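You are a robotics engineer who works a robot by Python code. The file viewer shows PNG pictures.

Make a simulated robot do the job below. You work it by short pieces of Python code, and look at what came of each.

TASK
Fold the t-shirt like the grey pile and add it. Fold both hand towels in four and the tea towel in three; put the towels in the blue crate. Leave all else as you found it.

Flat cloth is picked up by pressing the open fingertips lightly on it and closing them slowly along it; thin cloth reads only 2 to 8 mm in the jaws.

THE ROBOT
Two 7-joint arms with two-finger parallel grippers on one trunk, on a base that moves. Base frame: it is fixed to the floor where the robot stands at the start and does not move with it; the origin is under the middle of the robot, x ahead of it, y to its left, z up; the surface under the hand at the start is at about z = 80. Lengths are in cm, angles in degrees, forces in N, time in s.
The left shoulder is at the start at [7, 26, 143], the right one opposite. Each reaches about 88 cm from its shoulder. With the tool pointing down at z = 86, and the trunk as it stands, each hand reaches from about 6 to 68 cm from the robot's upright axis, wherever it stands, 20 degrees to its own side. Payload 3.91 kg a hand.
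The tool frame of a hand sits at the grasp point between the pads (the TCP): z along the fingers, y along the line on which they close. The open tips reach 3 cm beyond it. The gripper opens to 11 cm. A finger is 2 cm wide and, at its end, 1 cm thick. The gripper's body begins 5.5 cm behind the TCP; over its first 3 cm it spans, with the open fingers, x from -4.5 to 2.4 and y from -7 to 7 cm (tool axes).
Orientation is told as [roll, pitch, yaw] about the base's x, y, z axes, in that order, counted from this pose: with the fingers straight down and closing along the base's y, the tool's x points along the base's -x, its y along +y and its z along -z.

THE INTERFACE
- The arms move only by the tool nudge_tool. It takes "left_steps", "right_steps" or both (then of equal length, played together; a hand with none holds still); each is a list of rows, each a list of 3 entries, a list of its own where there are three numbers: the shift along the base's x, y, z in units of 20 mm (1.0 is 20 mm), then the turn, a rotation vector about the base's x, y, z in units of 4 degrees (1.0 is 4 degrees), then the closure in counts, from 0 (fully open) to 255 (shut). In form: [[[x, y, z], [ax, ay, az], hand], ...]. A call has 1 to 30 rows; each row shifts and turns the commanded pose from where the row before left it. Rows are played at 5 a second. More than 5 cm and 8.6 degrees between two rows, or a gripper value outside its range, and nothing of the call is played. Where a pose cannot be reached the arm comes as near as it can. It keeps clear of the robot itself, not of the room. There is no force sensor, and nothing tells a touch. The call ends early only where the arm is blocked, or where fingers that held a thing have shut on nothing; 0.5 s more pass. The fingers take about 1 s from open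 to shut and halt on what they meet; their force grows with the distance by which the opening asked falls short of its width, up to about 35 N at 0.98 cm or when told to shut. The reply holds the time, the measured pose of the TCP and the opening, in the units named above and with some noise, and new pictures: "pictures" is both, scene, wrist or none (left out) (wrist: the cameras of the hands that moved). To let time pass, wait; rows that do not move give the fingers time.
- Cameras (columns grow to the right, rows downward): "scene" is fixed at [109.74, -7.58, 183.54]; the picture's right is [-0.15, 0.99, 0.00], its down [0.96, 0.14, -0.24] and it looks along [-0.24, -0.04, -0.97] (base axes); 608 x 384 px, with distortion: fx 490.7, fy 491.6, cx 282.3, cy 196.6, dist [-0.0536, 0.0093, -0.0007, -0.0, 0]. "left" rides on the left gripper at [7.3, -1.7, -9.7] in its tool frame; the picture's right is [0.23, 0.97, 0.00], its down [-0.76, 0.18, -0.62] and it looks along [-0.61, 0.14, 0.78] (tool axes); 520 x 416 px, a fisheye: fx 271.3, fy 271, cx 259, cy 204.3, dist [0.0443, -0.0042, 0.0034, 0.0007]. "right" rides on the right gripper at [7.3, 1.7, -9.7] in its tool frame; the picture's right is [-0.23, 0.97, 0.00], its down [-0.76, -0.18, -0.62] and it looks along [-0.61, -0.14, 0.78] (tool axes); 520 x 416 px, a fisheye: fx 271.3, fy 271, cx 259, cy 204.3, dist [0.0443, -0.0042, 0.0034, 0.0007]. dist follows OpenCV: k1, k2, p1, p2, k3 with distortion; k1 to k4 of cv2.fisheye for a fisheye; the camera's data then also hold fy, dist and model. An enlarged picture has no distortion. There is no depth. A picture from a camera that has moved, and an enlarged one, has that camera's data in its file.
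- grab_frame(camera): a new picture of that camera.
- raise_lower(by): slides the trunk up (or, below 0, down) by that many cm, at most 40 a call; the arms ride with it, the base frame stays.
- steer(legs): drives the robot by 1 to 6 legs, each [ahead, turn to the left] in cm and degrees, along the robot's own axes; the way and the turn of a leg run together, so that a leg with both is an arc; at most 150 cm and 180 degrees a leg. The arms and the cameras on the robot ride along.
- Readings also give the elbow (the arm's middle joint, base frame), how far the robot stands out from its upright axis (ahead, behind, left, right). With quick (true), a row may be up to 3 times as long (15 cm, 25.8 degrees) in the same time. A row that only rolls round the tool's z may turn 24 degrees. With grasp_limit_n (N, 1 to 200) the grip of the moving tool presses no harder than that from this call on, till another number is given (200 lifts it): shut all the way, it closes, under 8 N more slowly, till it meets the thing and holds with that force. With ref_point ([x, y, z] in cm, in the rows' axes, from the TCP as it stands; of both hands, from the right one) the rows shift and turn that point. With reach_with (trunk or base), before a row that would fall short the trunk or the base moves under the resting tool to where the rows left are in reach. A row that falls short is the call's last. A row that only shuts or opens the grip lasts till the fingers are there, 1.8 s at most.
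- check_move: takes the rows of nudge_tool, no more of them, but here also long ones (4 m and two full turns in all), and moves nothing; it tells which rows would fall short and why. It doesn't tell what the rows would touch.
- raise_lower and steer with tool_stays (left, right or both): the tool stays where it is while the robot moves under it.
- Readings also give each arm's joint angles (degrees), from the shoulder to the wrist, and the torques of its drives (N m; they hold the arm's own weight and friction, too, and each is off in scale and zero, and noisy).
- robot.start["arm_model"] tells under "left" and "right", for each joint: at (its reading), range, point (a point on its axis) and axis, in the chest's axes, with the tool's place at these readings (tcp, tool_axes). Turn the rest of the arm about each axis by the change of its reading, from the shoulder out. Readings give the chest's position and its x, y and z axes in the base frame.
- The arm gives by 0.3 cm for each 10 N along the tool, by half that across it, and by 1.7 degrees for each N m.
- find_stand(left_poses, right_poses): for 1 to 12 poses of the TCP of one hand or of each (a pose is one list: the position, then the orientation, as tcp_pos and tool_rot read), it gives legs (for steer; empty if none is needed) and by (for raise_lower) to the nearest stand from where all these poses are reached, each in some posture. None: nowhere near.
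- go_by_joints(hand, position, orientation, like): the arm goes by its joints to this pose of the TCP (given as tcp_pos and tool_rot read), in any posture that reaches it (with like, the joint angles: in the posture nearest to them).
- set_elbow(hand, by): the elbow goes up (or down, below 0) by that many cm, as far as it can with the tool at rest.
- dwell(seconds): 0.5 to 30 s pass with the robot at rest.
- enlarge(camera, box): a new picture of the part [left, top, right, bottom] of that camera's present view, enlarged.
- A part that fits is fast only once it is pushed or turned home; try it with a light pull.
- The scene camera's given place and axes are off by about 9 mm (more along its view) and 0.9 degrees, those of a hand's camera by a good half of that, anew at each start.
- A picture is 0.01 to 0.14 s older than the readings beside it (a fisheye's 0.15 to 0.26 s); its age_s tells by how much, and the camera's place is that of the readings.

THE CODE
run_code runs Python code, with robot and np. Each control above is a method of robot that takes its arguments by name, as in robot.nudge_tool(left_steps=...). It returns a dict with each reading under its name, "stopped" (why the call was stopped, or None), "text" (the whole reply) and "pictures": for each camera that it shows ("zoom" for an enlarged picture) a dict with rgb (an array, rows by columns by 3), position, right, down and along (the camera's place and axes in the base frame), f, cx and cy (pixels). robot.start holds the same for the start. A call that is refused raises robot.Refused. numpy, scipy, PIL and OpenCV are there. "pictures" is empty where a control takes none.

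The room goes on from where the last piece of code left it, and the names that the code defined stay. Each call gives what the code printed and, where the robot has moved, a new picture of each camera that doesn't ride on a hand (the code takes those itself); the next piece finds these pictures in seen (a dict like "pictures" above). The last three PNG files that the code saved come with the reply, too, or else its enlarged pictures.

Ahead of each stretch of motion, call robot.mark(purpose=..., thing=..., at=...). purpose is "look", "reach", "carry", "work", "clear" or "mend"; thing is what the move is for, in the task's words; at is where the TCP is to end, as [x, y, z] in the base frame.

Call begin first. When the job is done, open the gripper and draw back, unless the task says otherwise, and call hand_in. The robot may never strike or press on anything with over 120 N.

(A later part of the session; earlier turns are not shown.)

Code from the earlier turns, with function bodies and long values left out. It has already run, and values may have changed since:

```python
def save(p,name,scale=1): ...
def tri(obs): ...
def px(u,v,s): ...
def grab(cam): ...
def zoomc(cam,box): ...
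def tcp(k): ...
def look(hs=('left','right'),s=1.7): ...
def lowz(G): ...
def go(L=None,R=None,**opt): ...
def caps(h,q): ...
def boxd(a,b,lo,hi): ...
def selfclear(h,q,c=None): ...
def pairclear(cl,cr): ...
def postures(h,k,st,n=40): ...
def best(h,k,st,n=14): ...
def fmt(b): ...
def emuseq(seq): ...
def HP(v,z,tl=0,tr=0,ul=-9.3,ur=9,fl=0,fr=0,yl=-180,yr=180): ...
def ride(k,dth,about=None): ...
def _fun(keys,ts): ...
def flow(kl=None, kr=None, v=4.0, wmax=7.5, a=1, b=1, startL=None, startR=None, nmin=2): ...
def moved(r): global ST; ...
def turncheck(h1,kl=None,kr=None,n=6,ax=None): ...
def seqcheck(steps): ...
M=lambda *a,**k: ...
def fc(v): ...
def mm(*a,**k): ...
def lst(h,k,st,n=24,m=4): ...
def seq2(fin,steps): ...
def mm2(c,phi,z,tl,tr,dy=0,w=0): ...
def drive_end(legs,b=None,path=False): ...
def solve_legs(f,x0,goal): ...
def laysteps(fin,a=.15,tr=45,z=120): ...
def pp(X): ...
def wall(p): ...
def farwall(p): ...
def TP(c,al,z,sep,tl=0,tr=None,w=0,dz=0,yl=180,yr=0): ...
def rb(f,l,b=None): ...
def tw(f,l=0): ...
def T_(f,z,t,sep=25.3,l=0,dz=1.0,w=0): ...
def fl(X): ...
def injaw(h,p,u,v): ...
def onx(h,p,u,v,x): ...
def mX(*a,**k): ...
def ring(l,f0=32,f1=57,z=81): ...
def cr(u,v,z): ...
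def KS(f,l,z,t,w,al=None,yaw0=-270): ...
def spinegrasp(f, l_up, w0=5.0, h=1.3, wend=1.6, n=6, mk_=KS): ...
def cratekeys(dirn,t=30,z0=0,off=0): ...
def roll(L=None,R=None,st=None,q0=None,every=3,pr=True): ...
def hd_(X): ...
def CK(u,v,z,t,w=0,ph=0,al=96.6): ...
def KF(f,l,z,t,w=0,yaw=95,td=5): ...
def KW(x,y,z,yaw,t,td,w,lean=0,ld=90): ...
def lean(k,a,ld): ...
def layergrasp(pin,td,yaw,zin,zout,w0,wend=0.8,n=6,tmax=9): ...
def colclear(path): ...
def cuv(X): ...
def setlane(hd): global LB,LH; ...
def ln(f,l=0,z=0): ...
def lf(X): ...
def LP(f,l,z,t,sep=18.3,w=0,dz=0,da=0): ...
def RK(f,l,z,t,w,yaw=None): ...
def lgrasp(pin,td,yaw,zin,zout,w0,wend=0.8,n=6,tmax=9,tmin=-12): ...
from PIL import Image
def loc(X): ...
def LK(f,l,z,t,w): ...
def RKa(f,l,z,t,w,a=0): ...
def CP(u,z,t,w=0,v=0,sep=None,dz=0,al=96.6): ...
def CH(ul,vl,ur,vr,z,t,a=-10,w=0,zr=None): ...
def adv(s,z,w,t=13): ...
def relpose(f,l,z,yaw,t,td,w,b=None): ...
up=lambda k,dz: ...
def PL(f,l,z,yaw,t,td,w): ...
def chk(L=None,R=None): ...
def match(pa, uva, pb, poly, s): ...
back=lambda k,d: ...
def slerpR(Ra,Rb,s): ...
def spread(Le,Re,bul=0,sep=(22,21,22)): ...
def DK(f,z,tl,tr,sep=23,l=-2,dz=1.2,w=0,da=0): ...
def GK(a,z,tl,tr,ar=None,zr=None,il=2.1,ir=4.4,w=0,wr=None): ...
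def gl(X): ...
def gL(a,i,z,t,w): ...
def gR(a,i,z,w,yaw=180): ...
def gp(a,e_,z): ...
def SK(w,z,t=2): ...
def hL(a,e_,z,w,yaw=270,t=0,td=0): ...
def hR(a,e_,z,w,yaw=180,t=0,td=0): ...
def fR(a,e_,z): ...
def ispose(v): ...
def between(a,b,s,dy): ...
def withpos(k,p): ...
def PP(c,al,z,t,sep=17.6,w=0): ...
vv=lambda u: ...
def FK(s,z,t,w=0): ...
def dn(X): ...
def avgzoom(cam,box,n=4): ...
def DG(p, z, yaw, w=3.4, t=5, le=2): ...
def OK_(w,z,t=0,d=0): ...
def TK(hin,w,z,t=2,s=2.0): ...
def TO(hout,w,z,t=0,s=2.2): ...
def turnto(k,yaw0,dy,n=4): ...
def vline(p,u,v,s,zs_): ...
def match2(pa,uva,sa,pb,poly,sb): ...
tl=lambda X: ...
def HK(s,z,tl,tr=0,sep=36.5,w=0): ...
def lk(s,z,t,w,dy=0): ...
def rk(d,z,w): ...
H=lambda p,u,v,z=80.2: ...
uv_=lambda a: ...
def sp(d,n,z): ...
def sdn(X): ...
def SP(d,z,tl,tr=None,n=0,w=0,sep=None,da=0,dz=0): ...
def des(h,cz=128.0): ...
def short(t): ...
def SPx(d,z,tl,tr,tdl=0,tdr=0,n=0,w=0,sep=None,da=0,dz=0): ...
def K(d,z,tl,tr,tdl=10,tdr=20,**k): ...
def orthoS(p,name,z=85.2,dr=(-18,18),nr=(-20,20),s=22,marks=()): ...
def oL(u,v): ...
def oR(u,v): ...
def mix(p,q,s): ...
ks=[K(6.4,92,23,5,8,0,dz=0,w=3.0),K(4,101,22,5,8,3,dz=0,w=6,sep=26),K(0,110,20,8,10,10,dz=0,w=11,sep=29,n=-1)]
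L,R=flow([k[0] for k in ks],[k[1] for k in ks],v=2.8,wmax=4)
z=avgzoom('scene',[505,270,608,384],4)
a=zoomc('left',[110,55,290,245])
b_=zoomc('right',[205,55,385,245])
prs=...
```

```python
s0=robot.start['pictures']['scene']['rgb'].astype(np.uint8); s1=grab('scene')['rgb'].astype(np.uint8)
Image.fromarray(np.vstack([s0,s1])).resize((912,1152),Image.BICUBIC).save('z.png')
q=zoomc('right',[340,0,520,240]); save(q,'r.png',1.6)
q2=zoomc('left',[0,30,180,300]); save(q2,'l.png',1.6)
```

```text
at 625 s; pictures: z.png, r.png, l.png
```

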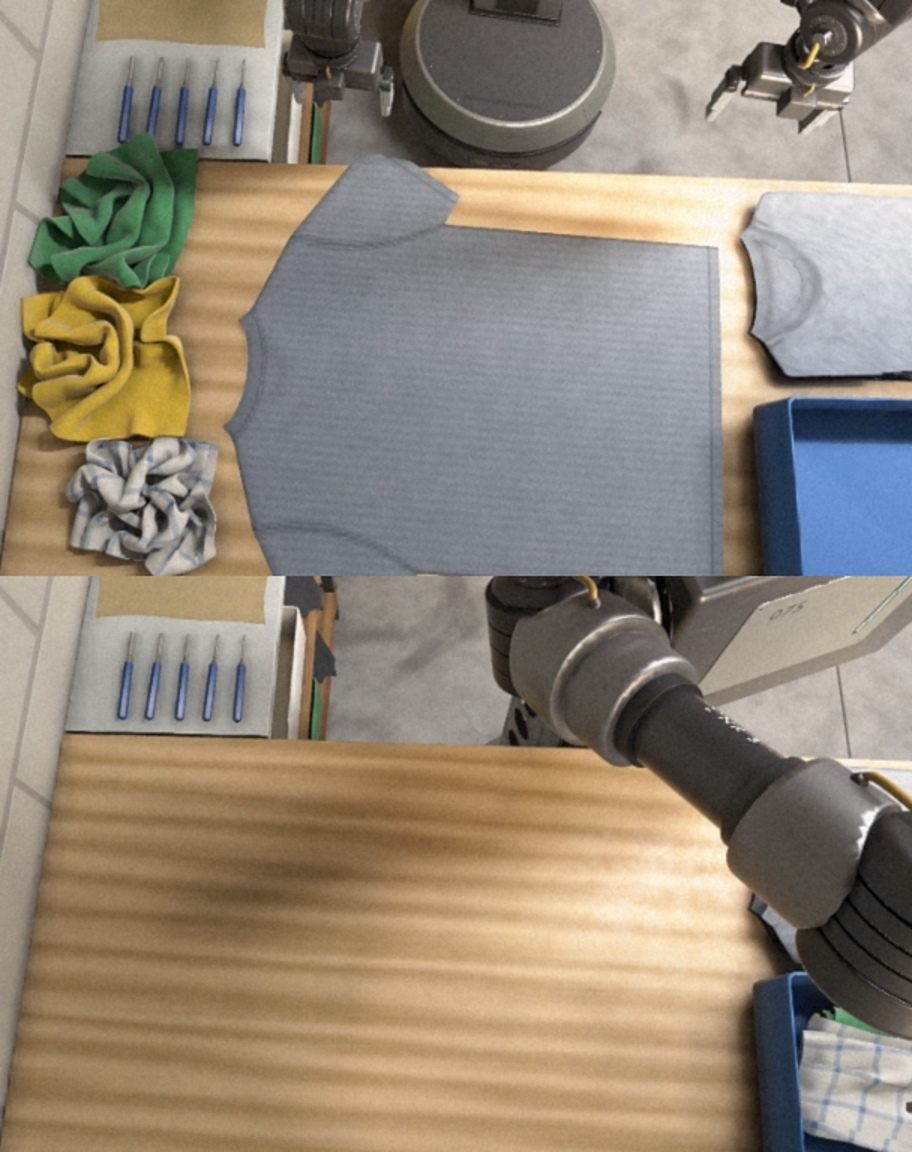

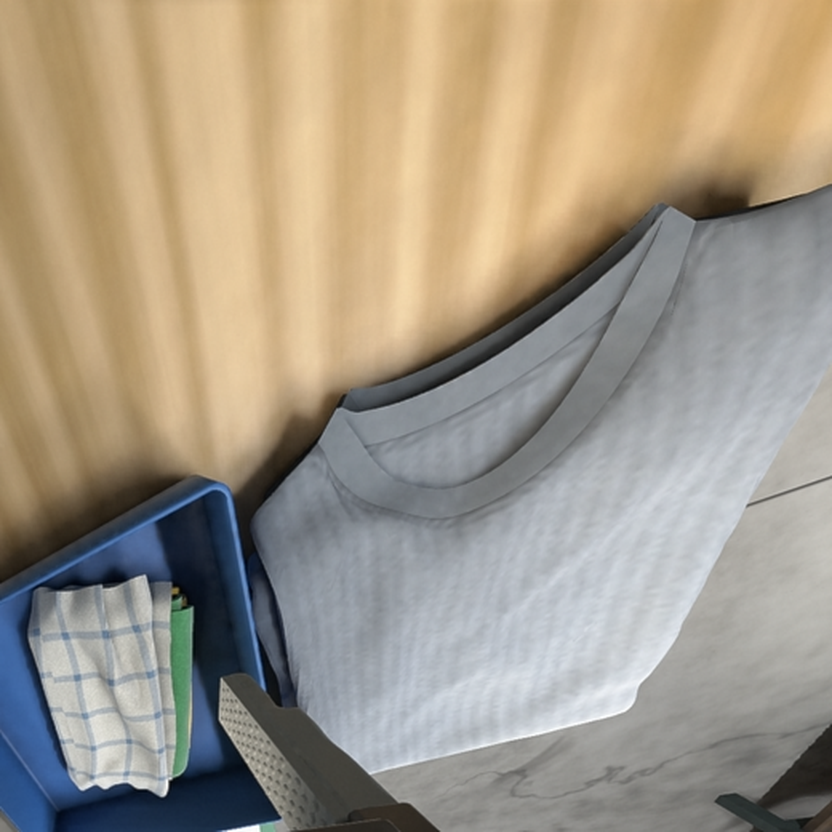

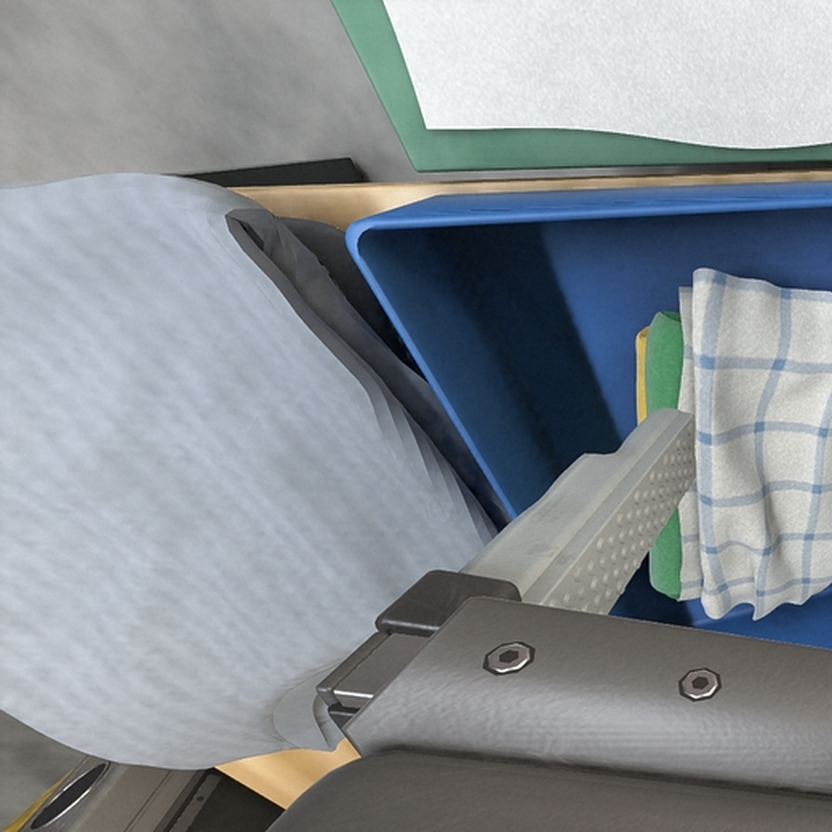

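Request:
hand_in()

```text
Handed in.
```

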